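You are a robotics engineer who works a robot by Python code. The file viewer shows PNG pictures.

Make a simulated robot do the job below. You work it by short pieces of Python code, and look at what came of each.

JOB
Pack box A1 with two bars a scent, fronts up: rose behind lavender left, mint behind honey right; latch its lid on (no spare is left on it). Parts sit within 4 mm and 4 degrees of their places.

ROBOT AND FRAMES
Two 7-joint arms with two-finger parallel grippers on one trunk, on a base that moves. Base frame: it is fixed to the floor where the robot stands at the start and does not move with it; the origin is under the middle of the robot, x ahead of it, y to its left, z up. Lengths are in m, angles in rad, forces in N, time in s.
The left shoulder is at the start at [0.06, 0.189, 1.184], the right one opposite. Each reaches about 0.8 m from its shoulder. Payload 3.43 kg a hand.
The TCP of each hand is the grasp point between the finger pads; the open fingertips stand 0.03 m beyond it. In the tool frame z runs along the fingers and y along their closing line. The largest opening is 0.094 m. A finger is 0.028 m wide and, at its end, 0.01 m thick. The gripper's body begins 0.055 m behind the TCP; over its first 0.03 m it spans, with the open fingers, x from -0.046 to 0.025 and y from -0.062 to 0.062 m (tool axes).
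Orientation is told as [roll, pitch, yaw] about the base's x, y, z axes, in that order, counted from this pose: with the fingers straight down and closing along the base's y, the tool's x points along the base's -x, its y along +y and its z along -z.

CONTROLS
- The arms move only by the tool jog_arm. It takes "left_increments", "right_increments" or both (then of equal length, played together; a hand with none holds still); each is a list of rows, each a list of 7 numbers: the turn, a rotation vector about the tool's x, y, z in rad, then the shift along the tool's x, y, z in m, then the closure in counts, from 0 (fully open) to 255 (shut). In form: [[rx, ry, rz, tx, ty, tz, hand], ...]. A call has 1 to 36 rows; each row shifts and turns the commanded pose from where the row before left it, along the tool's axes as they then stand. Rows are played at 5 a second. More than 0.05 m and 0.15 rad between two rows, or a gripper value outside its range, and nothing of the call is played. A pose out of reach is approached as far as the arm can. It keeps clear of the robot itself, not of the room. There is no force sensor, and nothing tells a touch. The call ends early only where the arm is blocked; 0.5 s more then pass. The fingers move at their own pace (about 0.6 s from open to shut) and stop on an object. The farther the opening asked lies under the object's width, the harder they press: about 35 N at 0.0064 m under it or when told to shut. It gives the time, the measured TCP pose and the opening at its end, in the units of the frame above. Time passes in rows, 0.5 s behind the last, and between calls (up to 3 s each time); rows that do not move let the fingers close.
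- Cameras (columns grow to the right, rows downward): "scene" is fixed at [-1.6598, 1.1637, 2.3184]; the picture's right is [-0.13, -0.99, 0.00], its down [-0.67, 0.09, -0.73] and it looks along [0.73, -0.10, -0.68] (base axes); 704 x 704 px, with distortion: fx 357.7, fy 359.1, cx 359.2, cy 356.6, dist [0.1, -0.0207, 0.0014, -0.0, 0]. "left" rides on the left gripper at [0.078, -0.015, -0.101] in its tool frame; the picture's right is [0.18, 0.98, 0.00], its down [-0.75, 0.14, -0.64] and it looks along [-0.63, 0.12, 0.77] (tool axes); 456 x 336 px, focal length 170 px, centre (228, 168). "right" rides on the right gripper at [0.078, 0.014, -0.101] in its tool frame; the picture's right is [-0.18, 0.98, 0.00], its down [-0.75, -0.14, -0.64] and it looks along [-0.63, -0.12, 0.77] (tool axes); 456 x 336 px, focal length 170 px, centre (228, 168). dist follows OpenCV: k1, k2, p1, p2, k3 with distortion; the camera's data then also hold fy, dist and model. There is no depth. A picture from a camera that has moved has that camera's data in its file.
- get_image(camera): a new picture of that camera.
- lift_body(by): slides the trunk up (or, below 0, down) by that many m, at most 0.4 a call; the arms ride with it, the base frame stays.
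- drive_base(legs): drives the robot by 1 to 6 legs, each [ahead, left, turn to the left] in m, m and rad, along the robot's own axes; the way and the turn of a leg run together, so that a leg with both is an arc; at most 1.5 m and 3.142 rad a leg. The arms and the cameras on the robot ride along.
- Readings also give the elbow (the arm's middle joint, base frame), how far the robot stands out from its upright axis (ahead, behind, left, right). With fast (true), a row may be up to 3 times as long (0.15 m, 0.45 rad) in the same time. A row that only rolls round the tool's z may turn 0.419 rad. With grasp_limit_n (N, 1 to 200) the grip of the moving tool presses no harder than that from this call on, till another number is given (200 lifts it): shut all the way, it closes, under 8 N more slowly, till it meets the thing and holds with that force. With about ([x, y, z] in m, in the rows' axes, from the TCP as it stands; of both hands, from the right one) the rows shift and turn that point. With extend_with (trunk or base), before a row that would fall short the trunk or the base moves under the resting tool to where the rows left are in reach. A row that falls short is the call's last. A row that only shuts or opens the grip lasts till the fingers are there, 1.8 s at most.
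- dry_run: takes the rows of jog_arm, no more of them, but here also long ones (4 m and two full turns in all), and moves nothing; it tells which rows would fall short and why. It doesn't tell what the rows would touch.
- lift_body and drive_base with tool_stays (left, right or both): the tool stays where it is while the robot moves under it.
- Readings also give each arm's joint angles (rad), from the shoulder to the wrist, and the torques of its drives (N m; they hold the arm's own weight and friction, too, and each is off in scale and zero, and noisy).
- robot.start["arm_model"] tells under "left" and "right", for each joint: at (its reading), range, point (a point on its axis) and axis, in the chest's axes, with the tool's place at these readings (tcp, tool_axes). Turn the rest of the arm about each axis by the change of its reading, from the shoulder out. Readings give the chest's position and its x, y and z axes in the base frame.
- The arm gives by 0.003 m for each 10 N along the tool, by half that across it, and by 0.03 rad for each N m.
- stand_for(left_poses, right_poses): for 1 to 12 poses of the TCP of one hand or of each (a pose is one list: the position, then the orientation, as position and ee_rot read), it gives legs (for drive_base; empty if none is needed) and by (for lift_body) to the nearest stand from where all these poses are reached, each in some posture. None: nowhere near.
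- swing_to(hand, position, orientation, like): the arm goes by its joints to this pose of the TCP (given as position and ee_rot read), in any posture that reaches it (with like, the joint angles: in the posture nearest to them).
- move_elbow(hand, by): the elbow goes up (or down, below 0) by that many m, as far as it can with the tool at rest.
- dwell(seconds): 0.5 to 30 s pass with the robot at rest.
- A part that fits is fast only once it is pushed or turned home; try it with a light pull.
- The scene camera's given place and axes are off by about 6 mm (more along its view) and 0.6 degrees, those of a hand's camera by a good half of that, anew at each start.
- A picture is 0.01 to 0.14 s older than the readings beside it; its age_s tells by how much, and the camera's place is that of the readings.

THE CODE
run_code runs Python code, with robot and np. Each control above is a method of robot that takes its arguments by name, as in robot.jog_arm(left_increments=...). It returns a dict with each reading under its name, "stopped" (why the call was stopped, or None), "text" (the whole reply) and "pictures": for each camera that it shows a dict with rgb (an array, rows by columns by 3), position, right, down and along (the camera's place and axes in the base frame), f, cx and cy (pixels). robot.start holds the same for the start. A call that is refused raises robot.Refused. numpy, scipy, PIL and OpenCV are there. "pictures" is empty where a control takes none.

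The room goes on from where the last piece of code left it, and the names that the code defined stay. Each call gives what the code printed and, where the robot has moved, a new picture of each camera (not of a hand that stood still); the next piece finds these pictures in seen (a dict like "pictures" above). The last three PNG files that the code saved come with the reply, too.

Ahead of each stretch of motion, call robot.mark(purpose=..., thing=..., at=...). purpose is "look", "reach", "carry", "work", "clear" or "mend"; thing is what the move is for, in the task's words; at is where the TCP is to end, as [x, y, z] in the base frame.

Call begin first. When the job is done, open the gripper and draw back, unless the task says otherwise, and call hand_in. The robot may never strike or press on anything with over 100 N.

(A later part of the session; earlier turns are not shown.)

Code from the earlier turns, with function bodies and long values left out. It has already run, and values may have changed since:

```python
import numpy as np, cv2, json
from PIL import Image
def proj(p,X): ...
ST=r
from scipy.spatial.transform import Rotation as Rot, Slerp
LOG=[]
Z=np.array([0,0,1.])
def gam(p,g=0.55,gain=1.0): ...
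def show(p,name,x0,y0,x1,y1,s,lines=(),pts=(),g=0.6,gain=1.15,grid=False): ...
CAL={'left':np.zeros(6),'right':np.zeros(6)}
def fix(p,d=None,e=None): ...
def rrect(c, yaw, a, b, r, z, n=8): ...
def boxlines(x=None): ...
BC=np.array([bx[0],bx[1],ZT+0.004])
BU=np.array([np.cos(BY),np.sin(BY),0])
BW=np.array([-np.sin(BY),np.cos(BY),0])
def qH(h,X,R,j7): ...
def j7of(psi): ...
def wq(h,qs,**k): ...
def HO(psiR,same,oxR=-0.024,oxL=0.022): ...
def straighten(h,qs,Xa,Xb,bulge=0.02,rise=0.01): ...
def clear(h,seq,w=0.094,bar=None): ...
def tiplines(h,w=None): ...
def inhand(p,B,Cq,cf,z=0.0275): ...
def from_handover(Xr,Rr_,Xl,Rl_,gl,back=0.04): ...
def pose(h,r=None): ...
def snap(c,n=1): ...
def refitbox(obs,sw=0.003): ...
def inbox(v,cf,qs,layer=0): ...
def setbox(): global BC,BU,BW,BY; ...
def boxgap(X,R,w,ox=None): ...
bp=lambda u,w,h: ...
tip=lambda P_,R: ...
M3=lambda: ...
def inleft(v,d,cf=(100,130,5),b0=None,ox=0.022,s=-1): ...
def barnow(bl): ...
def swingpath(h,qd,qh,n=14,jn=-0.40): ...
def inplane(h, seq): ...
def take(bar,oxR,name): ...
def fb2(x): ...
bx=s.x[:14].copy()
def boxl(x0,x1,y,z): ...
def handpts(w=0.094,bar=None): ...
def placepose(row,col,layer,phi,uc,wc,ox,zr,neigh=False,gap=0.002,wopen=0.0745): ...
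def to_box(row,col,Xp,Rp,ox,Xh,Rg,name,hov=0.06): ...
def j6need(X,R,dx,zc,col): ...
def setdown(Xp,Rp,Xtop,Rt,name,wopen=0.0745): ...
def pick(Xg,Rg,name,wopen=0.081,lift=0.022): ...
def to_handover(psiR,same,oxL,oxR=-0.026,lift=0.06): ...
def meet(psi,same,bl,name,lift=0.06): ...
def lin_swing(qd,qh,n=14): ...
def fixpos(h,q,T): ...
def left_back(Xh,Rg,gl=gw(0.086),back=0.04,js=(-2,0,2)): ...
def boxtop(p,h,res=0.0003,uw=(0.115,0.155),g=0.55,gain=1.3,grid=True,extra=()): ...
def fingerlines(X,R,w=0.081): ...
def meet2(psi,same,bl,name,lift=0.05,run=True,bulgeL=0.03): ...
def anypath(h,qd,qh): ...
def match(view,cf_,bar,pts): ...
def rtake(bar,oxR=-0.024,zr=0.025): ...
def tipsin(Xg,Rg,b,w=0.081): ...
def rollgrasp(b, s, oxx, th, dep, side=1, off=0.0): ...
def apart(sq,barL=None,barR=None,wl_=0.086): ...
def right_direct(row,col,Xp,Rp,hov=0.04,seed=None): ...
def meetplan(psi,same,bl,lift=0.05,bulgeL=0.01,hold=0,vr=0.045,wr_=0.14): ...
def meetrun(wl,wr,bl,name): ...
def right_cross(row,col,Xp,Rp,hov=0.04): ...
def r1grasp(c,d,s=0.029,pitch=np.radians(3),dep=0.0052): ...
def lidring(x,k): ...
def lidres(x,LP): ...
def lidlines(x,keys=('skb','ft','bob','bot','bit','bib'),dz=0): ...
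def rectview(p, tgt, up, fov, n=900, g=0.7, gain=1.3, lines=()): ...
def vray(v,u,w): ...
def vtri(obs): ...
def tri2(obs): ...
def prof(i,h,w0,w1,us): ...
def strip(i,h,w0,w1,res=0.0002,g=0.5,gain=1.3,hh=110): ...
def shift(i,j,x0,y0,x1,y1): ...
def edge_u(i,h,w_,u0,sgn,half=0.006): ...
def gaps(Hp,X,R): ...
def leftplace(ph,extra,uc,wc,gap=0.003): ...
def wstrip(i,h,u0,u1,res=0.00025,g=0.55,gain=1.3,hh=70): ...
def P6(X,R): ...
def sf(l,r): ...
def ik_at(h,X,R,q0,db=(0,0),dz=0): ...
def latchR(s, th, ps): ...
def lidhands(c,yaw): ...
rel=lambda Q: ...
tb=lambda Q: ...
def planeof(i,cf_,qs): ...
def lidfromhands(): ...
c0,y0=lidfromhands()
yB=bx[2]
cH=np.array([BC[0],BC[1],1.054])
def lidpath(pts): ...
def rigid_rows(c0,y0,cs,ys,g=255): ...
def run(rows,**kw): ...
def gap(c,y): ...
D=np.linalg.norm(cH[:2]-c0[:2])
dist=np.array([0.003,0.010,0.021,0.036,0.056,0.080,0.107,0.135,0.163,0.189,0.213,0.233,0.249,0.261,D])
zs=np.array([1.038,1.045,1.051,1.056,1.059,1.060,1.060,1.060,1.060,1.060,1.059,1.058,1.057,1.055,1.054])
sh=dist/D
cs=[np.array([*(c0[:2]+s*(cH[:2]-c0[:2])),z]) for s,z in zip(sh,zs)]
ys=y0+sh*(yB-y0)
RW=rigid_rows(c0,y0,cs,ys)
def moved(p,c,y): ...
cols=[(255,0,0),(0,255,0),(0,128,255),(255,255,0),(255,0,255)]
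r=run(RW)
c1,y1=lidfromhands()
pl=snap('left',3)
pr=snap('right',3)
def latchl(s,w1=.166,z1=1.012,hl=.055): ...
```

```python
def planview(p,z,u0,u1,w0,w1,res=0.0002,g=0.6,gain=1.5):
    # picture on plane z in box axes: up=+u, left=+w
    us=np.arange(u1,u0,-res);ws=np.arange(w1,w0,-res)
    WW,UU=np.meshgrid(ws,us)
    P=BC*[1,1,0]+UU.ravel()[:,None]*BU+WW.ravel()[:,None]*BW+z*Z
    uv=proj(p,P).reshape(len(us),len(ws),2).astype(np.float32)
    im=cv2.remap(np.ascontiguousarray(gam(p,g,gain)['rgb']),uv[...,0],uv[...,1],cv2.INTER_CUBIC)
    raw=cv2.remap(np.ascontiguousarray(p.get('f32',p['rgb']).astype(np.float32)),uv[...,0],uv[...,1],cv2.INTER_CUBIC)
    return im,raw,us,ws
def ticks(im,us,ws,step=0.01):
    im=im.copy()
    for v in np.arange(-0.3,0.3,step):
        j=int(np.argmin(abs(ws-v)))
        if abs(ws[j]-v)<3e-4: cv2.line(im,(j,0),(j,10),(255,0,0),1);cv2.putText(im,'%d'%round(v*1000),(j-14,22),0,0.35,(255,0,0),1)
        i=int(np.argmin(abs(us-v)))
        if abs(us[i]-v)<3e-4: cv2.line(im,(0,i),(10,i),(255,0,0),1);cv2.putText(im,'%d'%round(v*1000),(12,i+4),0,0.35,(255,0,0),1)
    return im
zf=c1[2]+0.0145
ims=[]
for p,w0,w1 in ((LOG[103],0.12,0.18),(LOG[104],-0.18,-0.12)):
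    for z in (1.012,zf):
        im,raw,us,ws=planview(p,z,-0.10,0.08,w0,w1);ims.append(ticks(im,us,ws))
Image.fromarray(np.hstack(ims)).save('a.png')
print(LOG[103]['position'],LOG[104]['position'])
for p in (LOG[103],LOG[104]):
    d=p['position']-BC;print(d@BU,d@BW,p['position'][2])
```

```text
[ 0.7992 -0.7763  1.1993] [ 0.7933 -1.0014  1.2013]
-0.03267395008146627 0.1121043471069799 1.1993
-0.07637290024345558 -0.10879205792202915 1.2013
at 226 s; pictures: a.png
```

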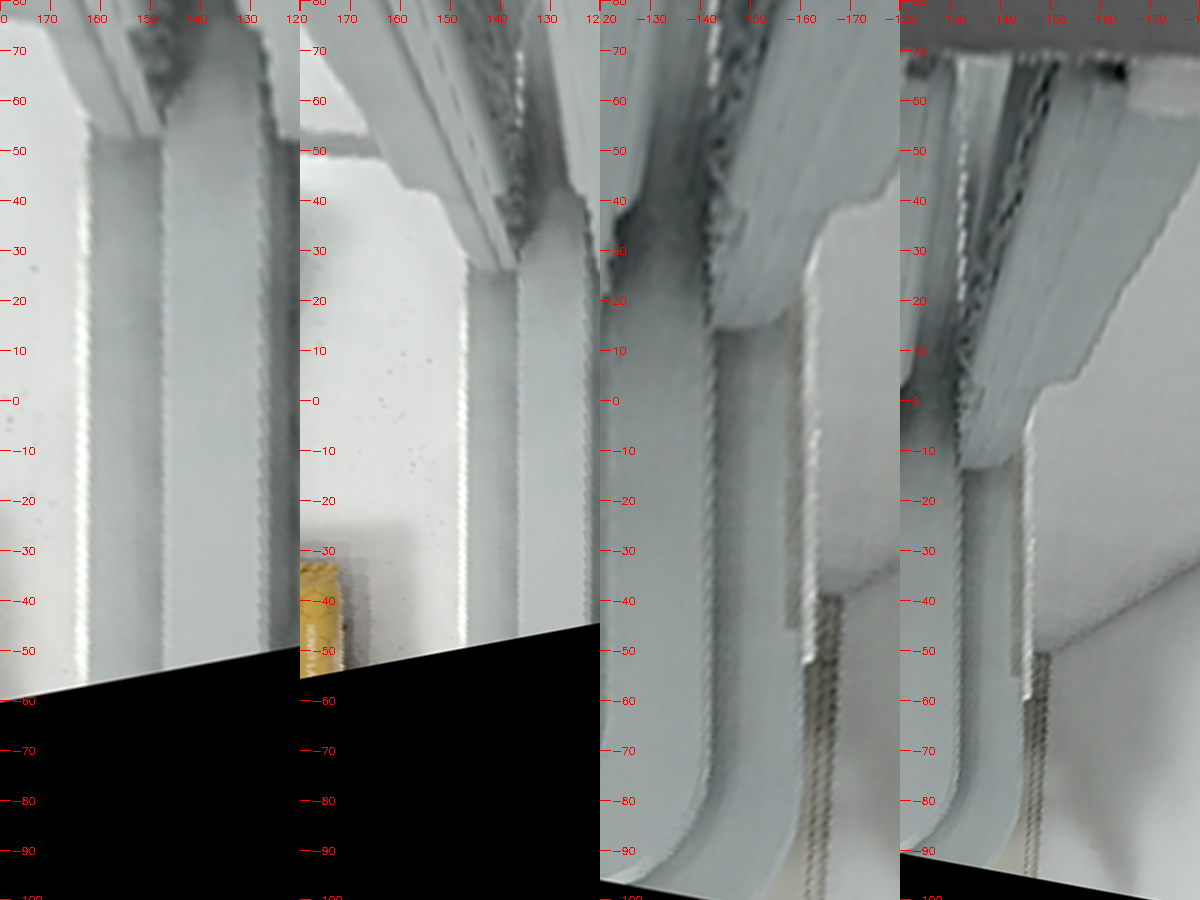

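```python
for i,p in enumerate(LOG):
    if p['cam']=='scene' or i<60: continue
    o=[]
    for s in (1,-1):
        P=np.array(latchl(s))[1:3];d=P-p['position']
        if (d@p['along']).min()<0.02: o.append('-');continue
        uv=proj(p,P);ok=(uv[:,0]>0)&(uv[:,0]<456)&(uv[:,1]>0)&(uv[:,1]<336)
        o.append(str(uv.round().astype(int).tolist()) if ok.any() else '-')
    d=p['position']-BC
    if o!=['-','-']: print(i,p['cam'],np.round([d@BU,d@BW,p['position'][2]],3),o)
im,raw,us,ws=planview(LOG[103],1.012,-0.06,0.06,0.155,0.175,res=0.001)
print((ws*1000).round())
for k in range(0,120,4): print(round(us[k]*1000),raw[k].mean(1).round().astype(int))
```

```text
60 right [-0.032 -0.044  1.053] ['[[311, 318], [206, 270]]', '-']
61 right [-0.054 -0.043  1.212] ['[[304, 187], [238, 175]]', '-']
62 left [-0.045  0.698  1.086] ['[[125, 314], [176, 312]]', '[[122, 332], [157, 329]]']
63 left [-0.106  0.449  1.15 ] ['[[331, 67], [319, 136]]', '[[278, 54], [278, 93]]']
64 right [-0.166  0.15   1.133] ['[[-86, 289], [51, 318]]', '-']
66 left [-0.094  0.251  1.119] ['[[-15, 17], [38, 185]]', '-']
67 right [-0.012  0.042  1.104] ['-', '[[193, 282], [276, 236]]']
68 right [-0.008  0.043  1.065] ['-', '[[200, 323], [295, 265]]']
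69 right [-0.008  0.043  1.065] ['-', '[[200, 323], [295, 265]]']
70 right [-0.026  0.043  1.222] ['-', '[[183, 202], [242, 177]]']
72 left [-0.027  0.445  1.064] ['-', '[[228, 0], [272, -12]]']
73 right [-0.088  0.143  1.259] ['[[216, 334], [310, 327]]', '-']
75 left [0.051 0.376 1.12 ] ['[[343, 284], [487, 253]]', '-']
76 right [0.025 0.044 1.111] ['-', '[[226, 231], [316, 255]]']
77 right [0.022 0.045 1.069] ['-', '[[215, 262], [318, 300]]']
78 right [0.022 0.043 1.068] ['-', '[[214, 262], [318, 300]]']
79 right [0.006 0.045 1.224] ['-', '[[232, 181], [298, 179]]']
80 left [0.047 0.382 1.084] ['[[366, 333], [571, 320]]', '-']
81 left [-0.017  0.442  1.062] ['-', '[[224, 3], [267, -13]]']
82 right [-0.095  0.146  1.255] ['[[205, 336], [299, 330]]', '-']
85 right [-0.022 -0.044  1.228] ['[[250, 178], [189, 192]]', '-']
86 right [ 0.    -0.045  1.063] ['[[291, 272], [193, 327]]', '-']
87 right [ 0.    -0.045  1.064] ['[[290, 272], [193, 326]]', '-']
89 right [-0.021 -0.043  1.227] ['[[249, 179], [188, 193]]', '-']
90 left [-0.004 -0.006  1.115] ['[[281, 243], [193, 198]]', '-']
91 right [-0.347 -0.091  1.103] ['[[493, 254], [445, 283]]', '[[230, 280], [245, 298]]']
92 left [-0.003  0.003  1.076] ['[[278, 281], [173, 222]]', '-']
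93 left [-0.003  0.001  1.076] ['[[277, 282], [173, 223]]', '-']
94 left [-0.026 -0.034  1.23 ] ['[[274, 183], [217, 157]]', '-']
95 left [-0.233  0.162  1.205] ['[[218, 176], [214, 218]]', '[[-17, 159], [32, 207]]']
96 left [-0.285  0.129  1.086] ['[[240, 274], [230, 298]]', '[[-59, 262], [13, 291]]']
97 left [-0.283  0.126  1.042] ['[[245, 325], [232, 338]]', '-']
98 right [-0.347 -0.09   1.042] ['-', '[[231, 334], [247, 343]]']
99 left [-0.283  0.126  1.059] ['[[243, 303], [231, 322]]', '-']
100 right [-0.346 -0.091  1.059] ['-', '[[231, 316], [247, 328]]']
101 left [-0.286  0.073  1.177] ['[[269, 215], [255, 246]]', '[[54, 203], [86, 239]]']
102 right [-0.349 -0.143  1.177] ['[[476, 200], [439, 236]]', '[[258, 231], [265, 256]]']
103 left [-0.033  0.112  1.199] ['[[297, 4], [257, 128]]', '-']
104 right [-0.076 -0.109  1.201] ['-', '[[175, 69], [205, 158]]']
[175. 174. 173. 172. 171. 170. 169. 168. 167. 166. 165. 164. 163. 162. 161. 160. 159. 158. 157. 156.]
60 [98 97 97 97 97 97 97 98 98 98 94 77 64 64 64 64 64 63 58 50]
56 [98 98 97 96 96 97 96 96 96 98 97 98 88 71 66 66 64 62 62 61]
52 [100  99  98  97  97  97  96  96  96  96  95  99  92  67  49  53  53  51  50  51]
48 [100 100  99  98  98  97  97  96  95  95  97  92  80  63  52  53  52  52  51  49]
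44 [101 101 100  99  99  98  97  96  95  95  93  98  88  67  56  59  59  58  58  57]
40 [101 101 101 101 100  99  98  97  96  96  99 111 105  78  59  61  61  60  59  59]
36 [102 101 100 100 101 102 101 100  99  98  98 117 114  80  58  62  63  63  62  61]
32 [102 101 100 100 101 101 100 101 100  99  99 116 114  80  60  63  64  66  66  64]
28 [102 102 102 102 102 102 101 101 100  99 103 106  94  71  67  67  67  67  67  66]
24 [102 102 102 103 103 102 102 101 101  99 105 116 108  77  70  69  68  67  66  65]
20 [102 101 100 103 103 103 103 102 102 101 106 119 111  77  69  69  68  68  67  65]
16 [102 102 102 104 105 104 104 103 103 102 105 133 119  79  66  69  70  69  69  68]
12 [103 103 102 103 105 104 104 104 104 101 107 128 122  83  64  69  69  68  67  67]
8 [102 103 103 104 105 104 105 105 104 103 124 141 112  74  68  72  71  70  69  69]
4 [104 103 104 103 104 105 106 105 105 104 110 123 115  76  69  70  70  70  69  68]
0 [102 104 104 103 104 103 103 103 102 100 105 125 119  84  71  73  72  71  71  70]
-4 [103 102  98 100 102 103 103 101 100  99 106 126 118  78  72  75  73  71  71  70]
-8 [102 100  97 102 102 102 102 101  99  97 100 134 129  83  72  74  73  73  72  70]
-12 [103 102 102 101 101 101 101 101  99  96 110 140 125  84  69  74  74  73  72  71]
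-16 [102 102 101 102 102 103 103 102 101  99 101 125 125  80  72  75  75  74  73  72]
-20 [101 100 101 101 101  99  99 103 102 100 107 128 113  77  74  76  75  74  74  72]
-24 [ 98  99  96  94 103 103 102 101 101  99 107 124 120  86  74  77  75  74  72  72]
-28 [ 95  93  96 102  99 101 102 101 101  99 103 132 120  76  74  76  76  75  73  72]
-32 [ 97 100 100 101 101 102 102 101 102 101 106 131 119  74  72  76  76  75  74  72]
-36 [ 95  97  99 101 102 103 103 102 103 102 112 137 115  78  73  76  75  75  73  73]
-40 [ 94  96  96  99 101 102 101 101 101  99 106 125 115  81  75  76  76  74  73  71]
-44 [ 91  94  97 100 102 102 102 102 101  97 104 126 117  79  74  76  75  74  73  73]
-48 [ 92  95  95  97  99 101 101 101 100  98 110 135 126  80  73  75  74  74  73  70]
-52 [ 90  93  94  96  97  98  99 100 102  99 109 131 117  77  73  74  74  73  71  70]
-56 [ 88  92  95  97  99 100 100 100 101 100 105 111 104  78  76  80  81  68  43  18]
at 226 s; pictures: none, as the robot has not moved
```

```python
ims=[]
for i,s in ((95,1),(89,1),(94,1),(85,1),(95,-1),(79,-1)):
    p=LOG[i];w0,w1=(0.12,0.18) if s>0 else (-0.18,-0.12)
    im,raw,us,ws=planview(p,1.012,-0.09,0.09,w0,w1,res=0.00025);im=ticks(im,us,ws);cv2.putText(im,str(i),(100,50),0,0.6,(0,255,0),2);ims.append(im)
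Image.fromarray(np.hstack(ims)).save('a.png')
show(LOG[95],'b.png',150,60,456,260,4,lines=boxlines()[:1]+[(latchl(1),(255,0,255)),(latchl(-1),(255,0,255))])
```

```text
at 226 s; pictures: a.png, b.png
```

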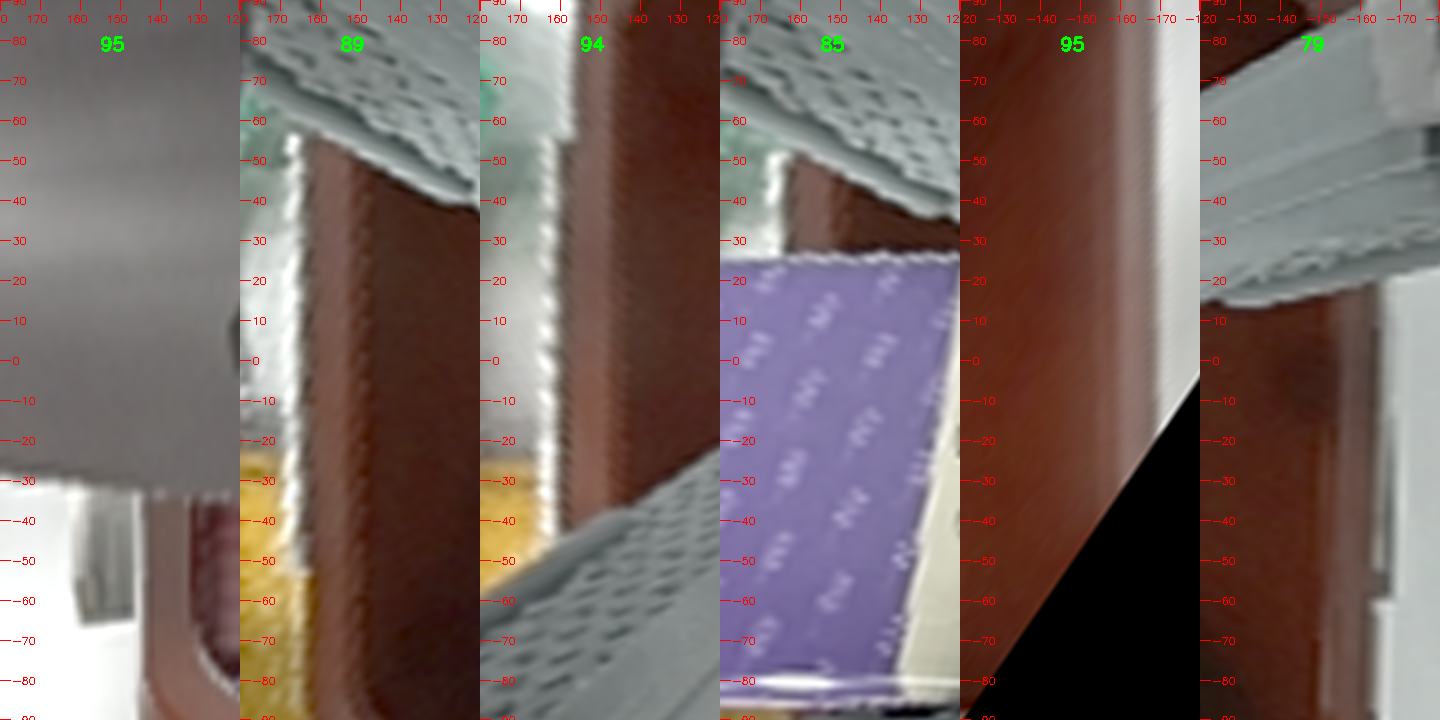

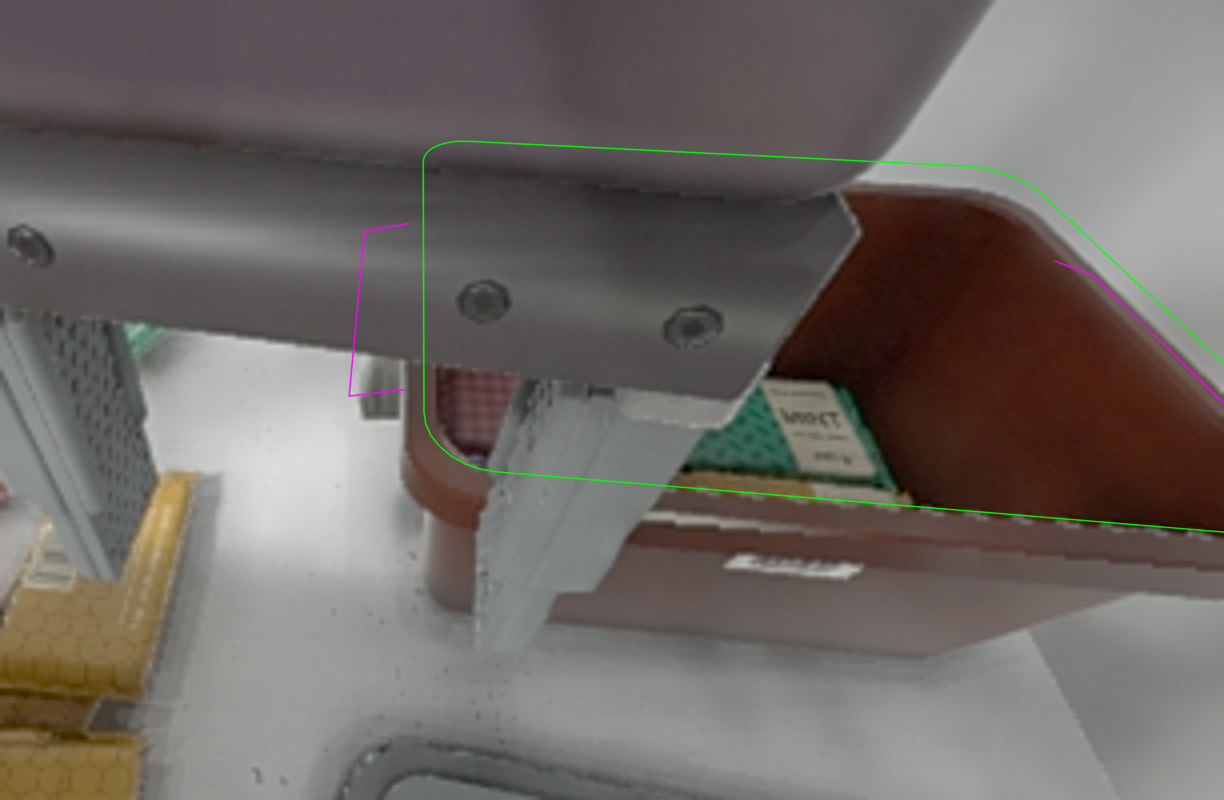

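```python
print(CAL)
ims=[]
for p,w0,w1 in ((LOG[103],0.12,0.18),(LOG[104],-0.18,-0.12)):
    for z in (1.012,zf):
        im,raw,us,ws=planview(fix(p),z,-0.10,0.08,w0,w1);ims.append(ticks(im,us,ws))
Image.fromarray(np.hstack(ims)).save('a.png')
ims=[]
for i,s in ((95,1),(89,1),(94,1),(85,1),(70,-1),(79,-1)):
    p=fix(LOG[i]);w0,w1=(0.12,0.18) if s>0 else (-0.18,-0.12)
    im,raw,us,ws=planview(p,1.012,-0.09,0.09,w0,w1,res=0.00025);im=ticks(im,us,ws);cv2.putText(im,str(i),(100,50),0,0.6,(0,255,0),2);ims.append(im)
Image.fromarray(np.hstack(ims)).save('b.png')
A_=show(fix(LOG[101]),None,330,80,430,180,6,lines=boxlines()[:2])
B_=show(fix(LOG[102]),None,0,55,120,155,6,lines=boxlines()[:2])
Image.fromarray(np.hstack([A_,B_])).save('c.png')
```

```text
{'left': array([-0.0015,  0.0043,  0.0005, -0.006 , -0.0006, -0.0031]), 'right': array([ 0.0012,  0.0014, -0.0059,  0.0003, -0.0003, -0.0088])}
at 226 s; pictures: a.png, b.png, c.png
```

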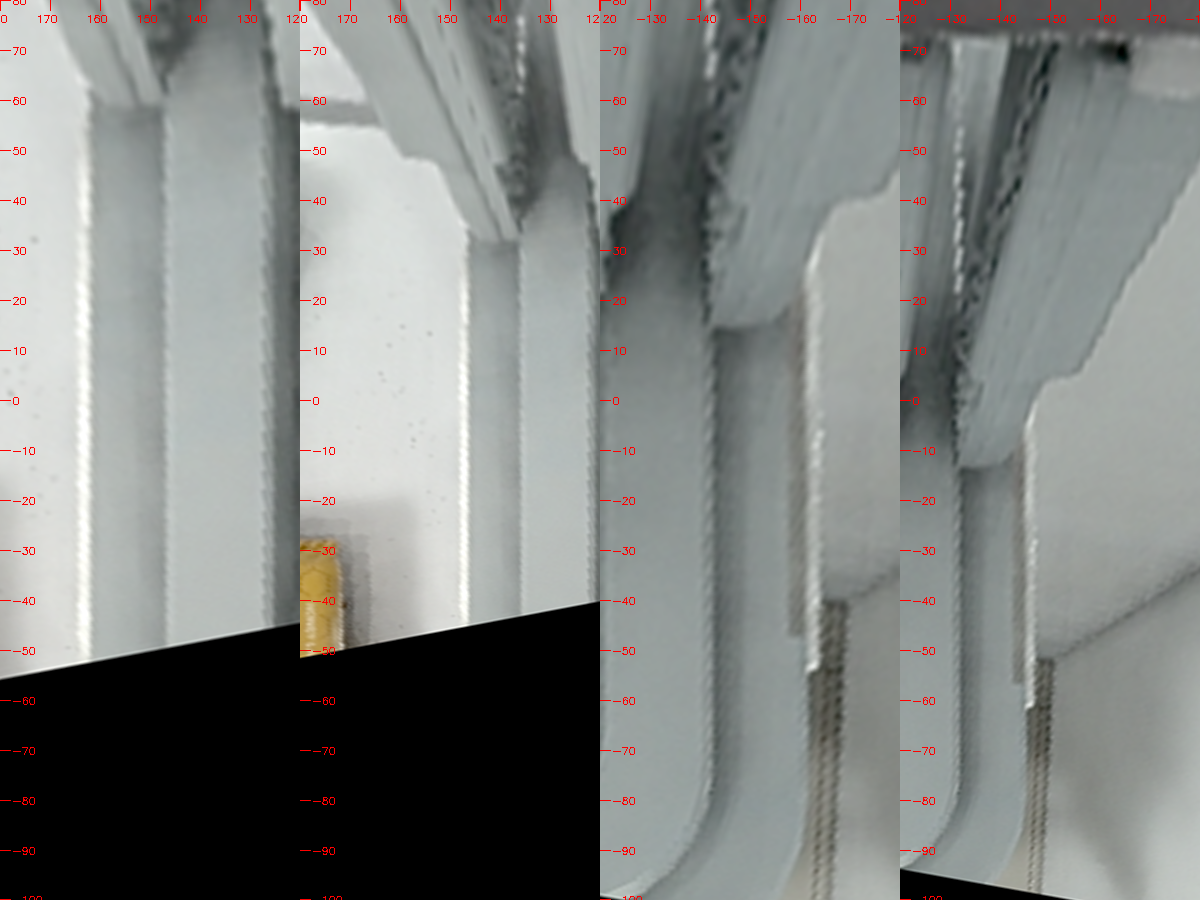

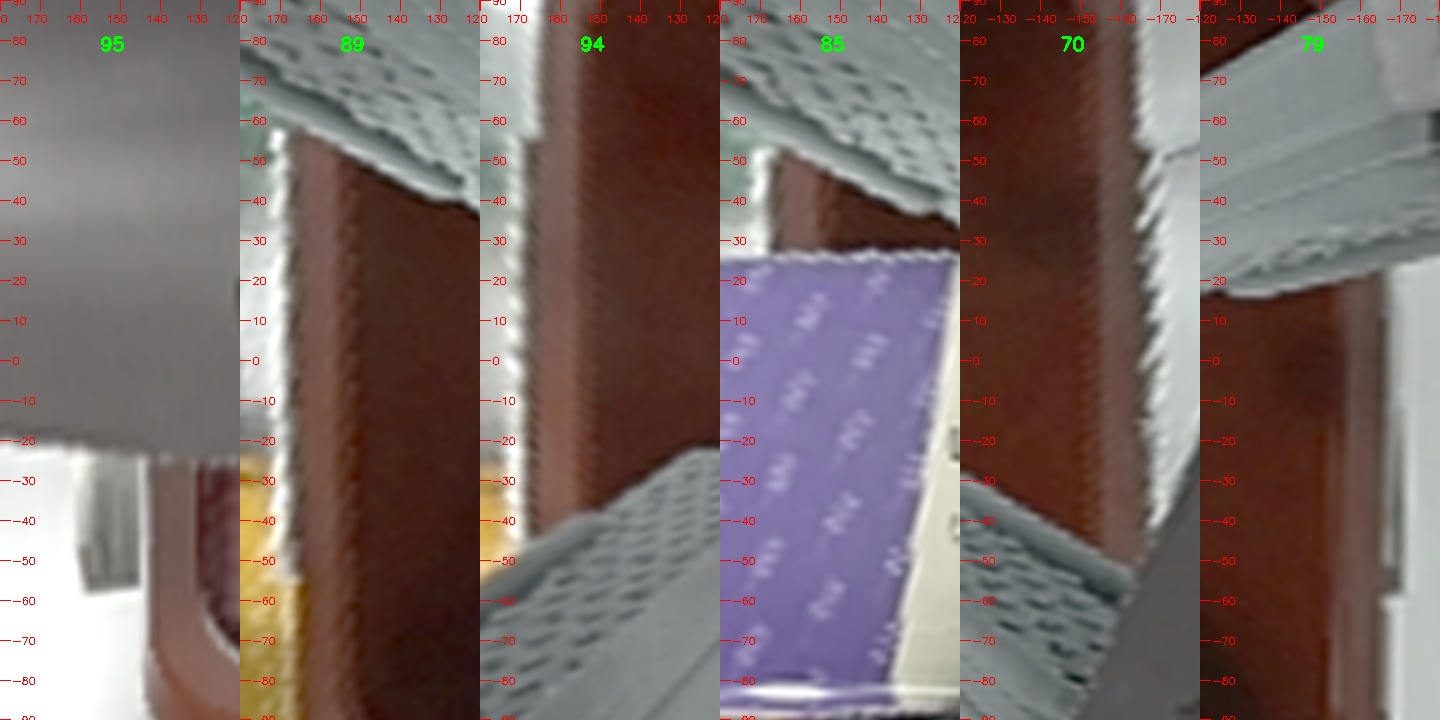

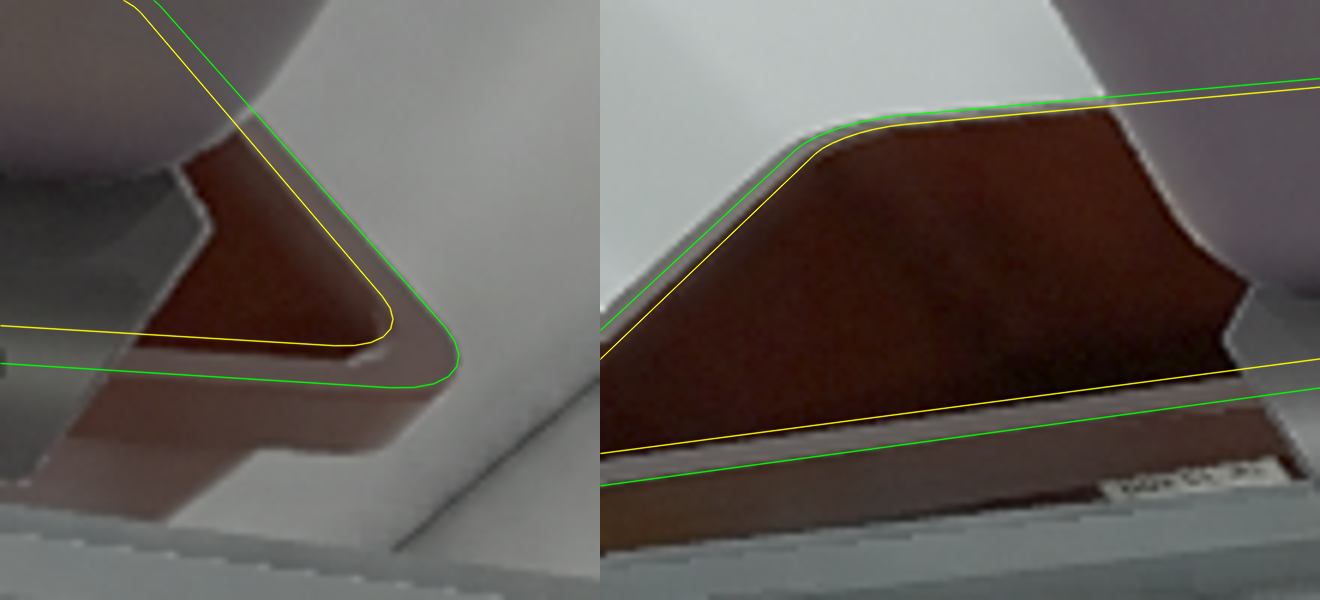

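```python
c1,y1=lidfromhands()
tgt=BC*[1,1,0]-0.0008*BU+0.001*BW;yT=0.170
tq0={h:np.array(ST[h+'_joint torques']) for h in ('left','right')}
zs=[1.052,1.046,1.041,1.037,1.034,1.031,1.029];sh=[0.5,0.9,1,1,1,1,1]
cs=[np.array([*(c1[:2]+s*(tgt[:2]-c1[:2])),z]) for s,z in zip(sh,zs)];ys=[y1+s*(yT-y1) for s in sh]
r=run(rigid_rows(c1,y1,cs,ys))
c2,y2=lidfromhands();d=c2-BC;print('u,w',d@BU,d@BW)
for h in tq0: print(h,tq0[h],ST[h+'_joint torques'],ST[h+'_ee_rot'],ST[h+'_gripper_width'])
pl=snap('left',3);pr=snap('right',3)
ims=[]
for p,w0,w1 in ((pl,0.12,0.18),(pr,-0.18,-0.12)):
    for z in (1.012,c2[2]+0.0145):
        im,raw,us,ws=planview(fix(p),z,-0.10,0.08,w0,w1);ims.append(ticks(im,us,ws))
Image.fromarray(np.hstack(ims)).save('a.png')
```

```text
lid [ 0.8497 -0.8788  1.0555] 0.17 [(array([ 0.8497, -0.8788,  1.0543]), np.float64(0.1684)), (array([ 0.8498, -0.8785,  1.0555]), np.float64(0.1671))] span err -0.0007
stopped None
lid [ 0.8499 -0.8795  1.0285] 0.1681 [(array([ 0.8499, -0.88  ,  1.028 ]), np.float64(0.1669)), (array([ 0.8497, -0.8792,  1.0277]), np.float64(0.1676))] span err -0.0013
u,w -9.97739887624518e-05 0.001803539158182323
left [ -0.56 -18.82 -10.13  -4.37   0.19   0.12  -0.18] [-0.5, -18.56, -10.52, -4.79, 0.07, 0.14, 0.03] [0.008, -0.002, 0.166] 0.0145
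right [ -0.08 -12.15 -11.24  -3.53  -0.02  -0.19  -0.01] [-0.21, -13.14, -11.47, -3.75, 0.01, -0.3, -0.08] [-0.006, 0.007, 0.17] 0.0142
snap left 105
snap right 106
at 228 s; pictures: scene, right, left, a.png
```

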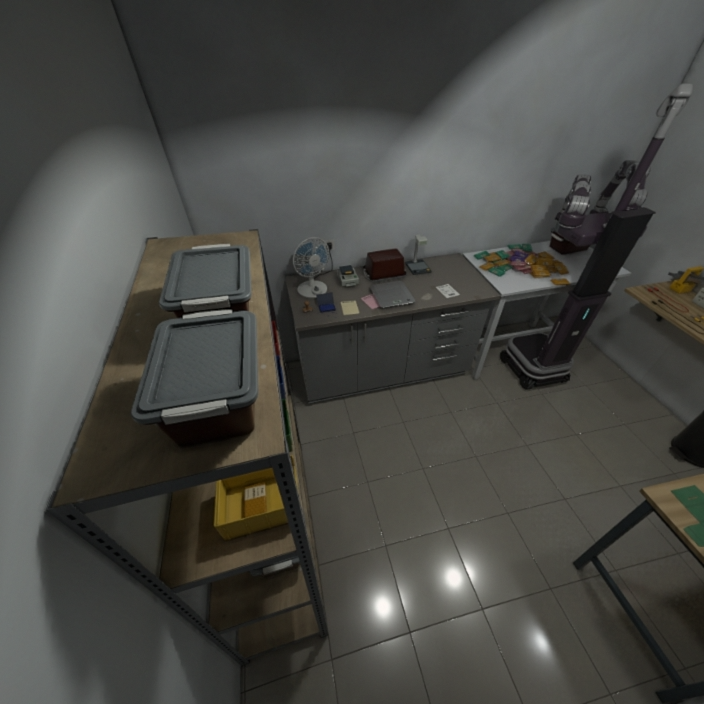

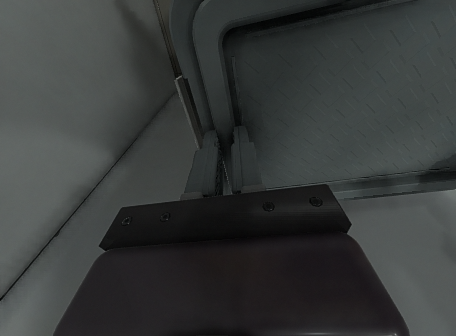

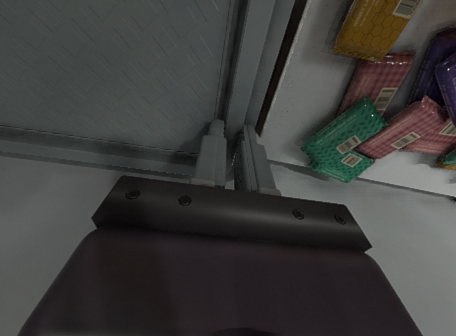

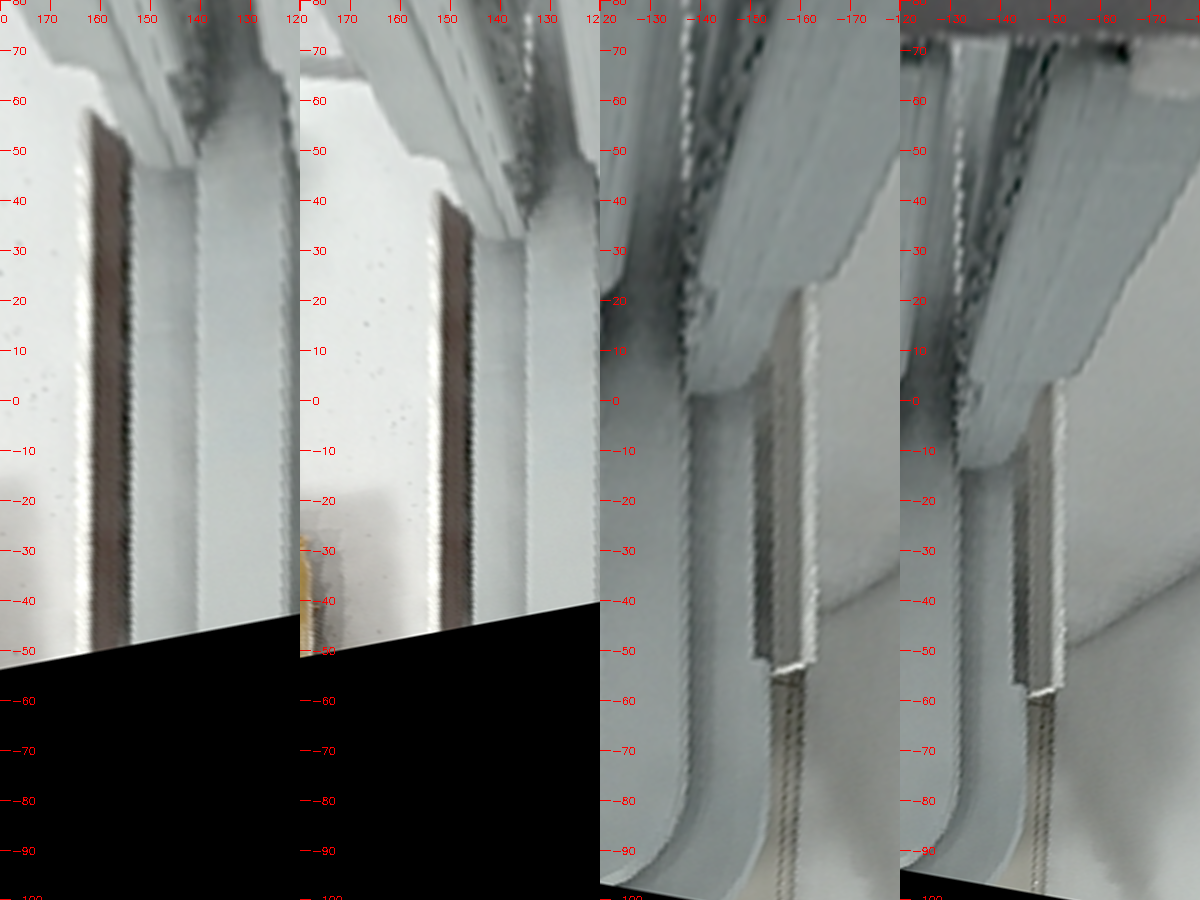

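```python
c2,y2=lidfromhands()
robot.mark(purpose='work',thing='lid',at=[float(v) for v in lidhands(np.array([c2[0],c2[1],1.021]),y2)['right'][0]])
zs=[1.026,1.024,1.022,1.0205]
cs=[np.array([*(c2[:2]-0.0004*BW[:2]),z]) for z in zs];ys=[y2]*4
r=run(rigid_rows(c2,y2,cs,ys))
c3,y3=lidfromhands();d=c3-BC;print('u,w',d@BU,d@BW)
for h in tq0: print(h,tq0[h],ST[h+'_joint torques'],ST[h+'_position'],ST[h+'_ee_rot'],ST[h+'_gripper_width'])
print(ST['chest position'],ST['chest axes'])
pl=snap('left',3);pr=snap('right',3)
ims=[]
for p,w0,w1 in ((pl,0.12,0.18),(pr,-0.18,-0.12)):
    for z in (1.012,c3[2]+0.0145):
        im,raw,us,ws=planview(fix(p),z,-0.10,0.08,w0,w1);ims.append(ticks(im,us,ws))
Image.fromarray(np.hstack(ims)).save('a.png')
```

```text
lid [ 0.8499 -0.8794  1.0281] 0.1694 [(array([ 0.8497, -0.8798,  1.0273]), np.float64(0.1671)), (array([ 0.8499, -0.879 ,  1.0278]), np.float64(0.1676))] span err -0.0012
stopped None
lid [ 0.8498 -0.8805  1.0248] 0.1653 [(array([ 0.8505, -0.8811,  1.0248]), np.float64(0.1709)), (array([ 0.8491, -0.8801,  1.0237]), np.float64(0.1686))] span err -0.0014
u,w -0.00032347132042446315 0.0008407730727430192
left [ -0.56 -18.82 -10.13  -4.37   0.19   0.12  -0.18] [-0.51, -14.09, -7.47, -2.85, -0.05, -0.23, -0.06] [0.8748, -0.7508, 1.0698] [0.01, 0.001, 0.17] 0.0145
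right [ -0.08 -12.15 -11.24  -3.53  -0.02  -0.19  -0.01] [-0.19, -9.77, -8.42, -2.41, 0.08, -0.31, -0.03] [0.8706, -1.0042, 1.0679] [-0.003, 0.008, 0.171] 0.0142
[0.3822, -0.6641, 1.416] [[0.9942, 0.1079, -0.0009], [-0.1079, 0.9942, 0.0012], [0.0011, -0.0011, 1.0]]
snap left 107
snap right 108
at 229 s; pictures: scene, right, left, a.png
```

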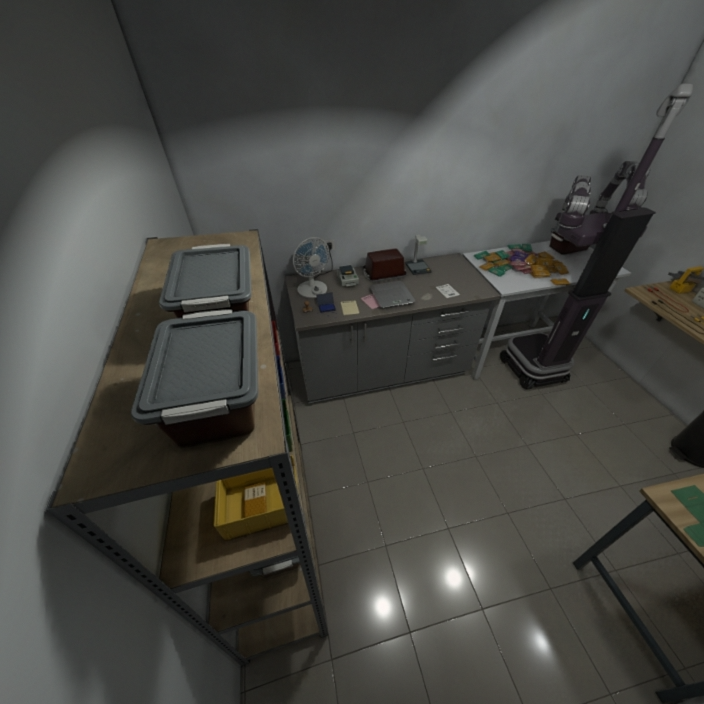

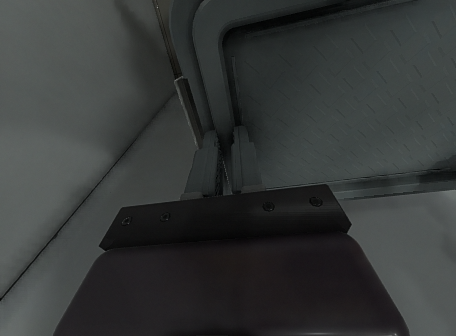

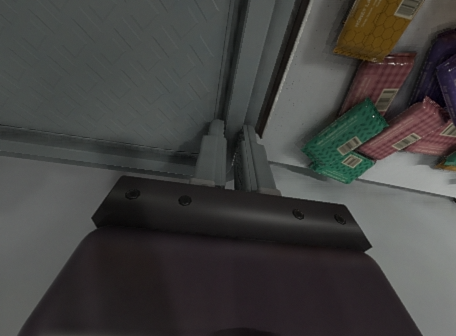

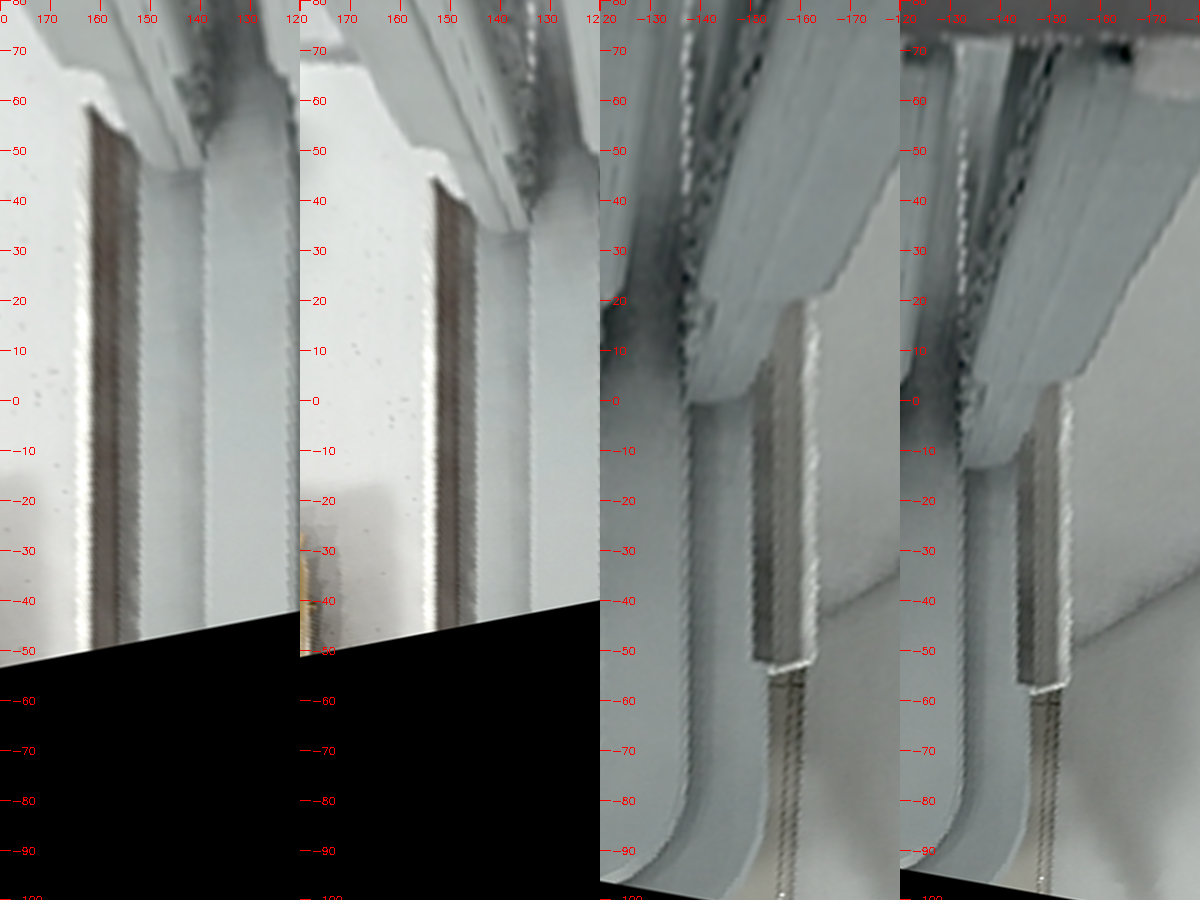

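```python
def endview(p,u,s,w0=0.115,w1=0.195,z0=0.98,z1=1.06,res=0.0002,g=0.8,gain=1.5,lines=()):
    ws=np.arange(w0,w1,res);zs=np.arange(z1,z0,-res)
    WW,ZZ=np.meshgrid(ws,zs)
    P=BC*[1,1,0]+u*BU+s*WW.ravel()[:,None]*BW+ZZ.ravel()[:,None]*Z
    uv=proj(p,P).reshape(len(zs),len(ws),2).astype(np.float32)
    im=cv2.remap(np.ascontiguousarray(gam(p,g,gain)['rgb']),uv[...,0],uv[...,1],cv2.INTER_CUBIC)
    for v in np.arange(0.05,0.3,0.01):
        j=int(round((v-w0)/res))
        if 0<=j<len(ws): cv2.line(im,(j,0),(j,8),(255,0,0),1);cv2.putText(im,'%d'%round(v*1000),(j-12,20),0,0.35,(255,0,0),1)
    for v in np.arange(0.9,1.2,0.01):
        i=int(round((z1-v)/res))
        if 0<=i<len(zs): cv2.line(im,(0,i),(8,i),(255,0,0),1);cv2.putText(im,'%d'%round(v*1000),(10,i+4),0,0.35,(255,0,0),1)
    for ln,col in lines:
        q=np.array([[(a-w0)/res,(z1-b)/res] for a,b in ln]);cv2.polylines(im,[np.round(q*8).astype(np.int32)],False,col,1,cv2.LINE_AA,3)
    return im
ims=[]
for i,s in ((95,1),(96,1),(99,1),(97,1),(91,-1),(100,-1),(102,-1),(108,-1)):
    im=endview(fix(LOG[i]),-0.054,s);cv2.putText(im,str(i),(300,50),0,0.6,(0,255,0),2);ims.append(im)
Image.fromarray(np.vstack([np.hstack(ims[:4]),np.hstack(ims[4:])])).save('a.png')
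ps=snap('scene',8)
im=Image.fromarray(gam(ps,0.7,1.2)['rgb'][230:440,130:270]).resize((140*6,210*6),Image.BICUBIC);im.save('b.png')
```

```text
snap scene 109
at 229 s; pictures: a.png, b.png
```

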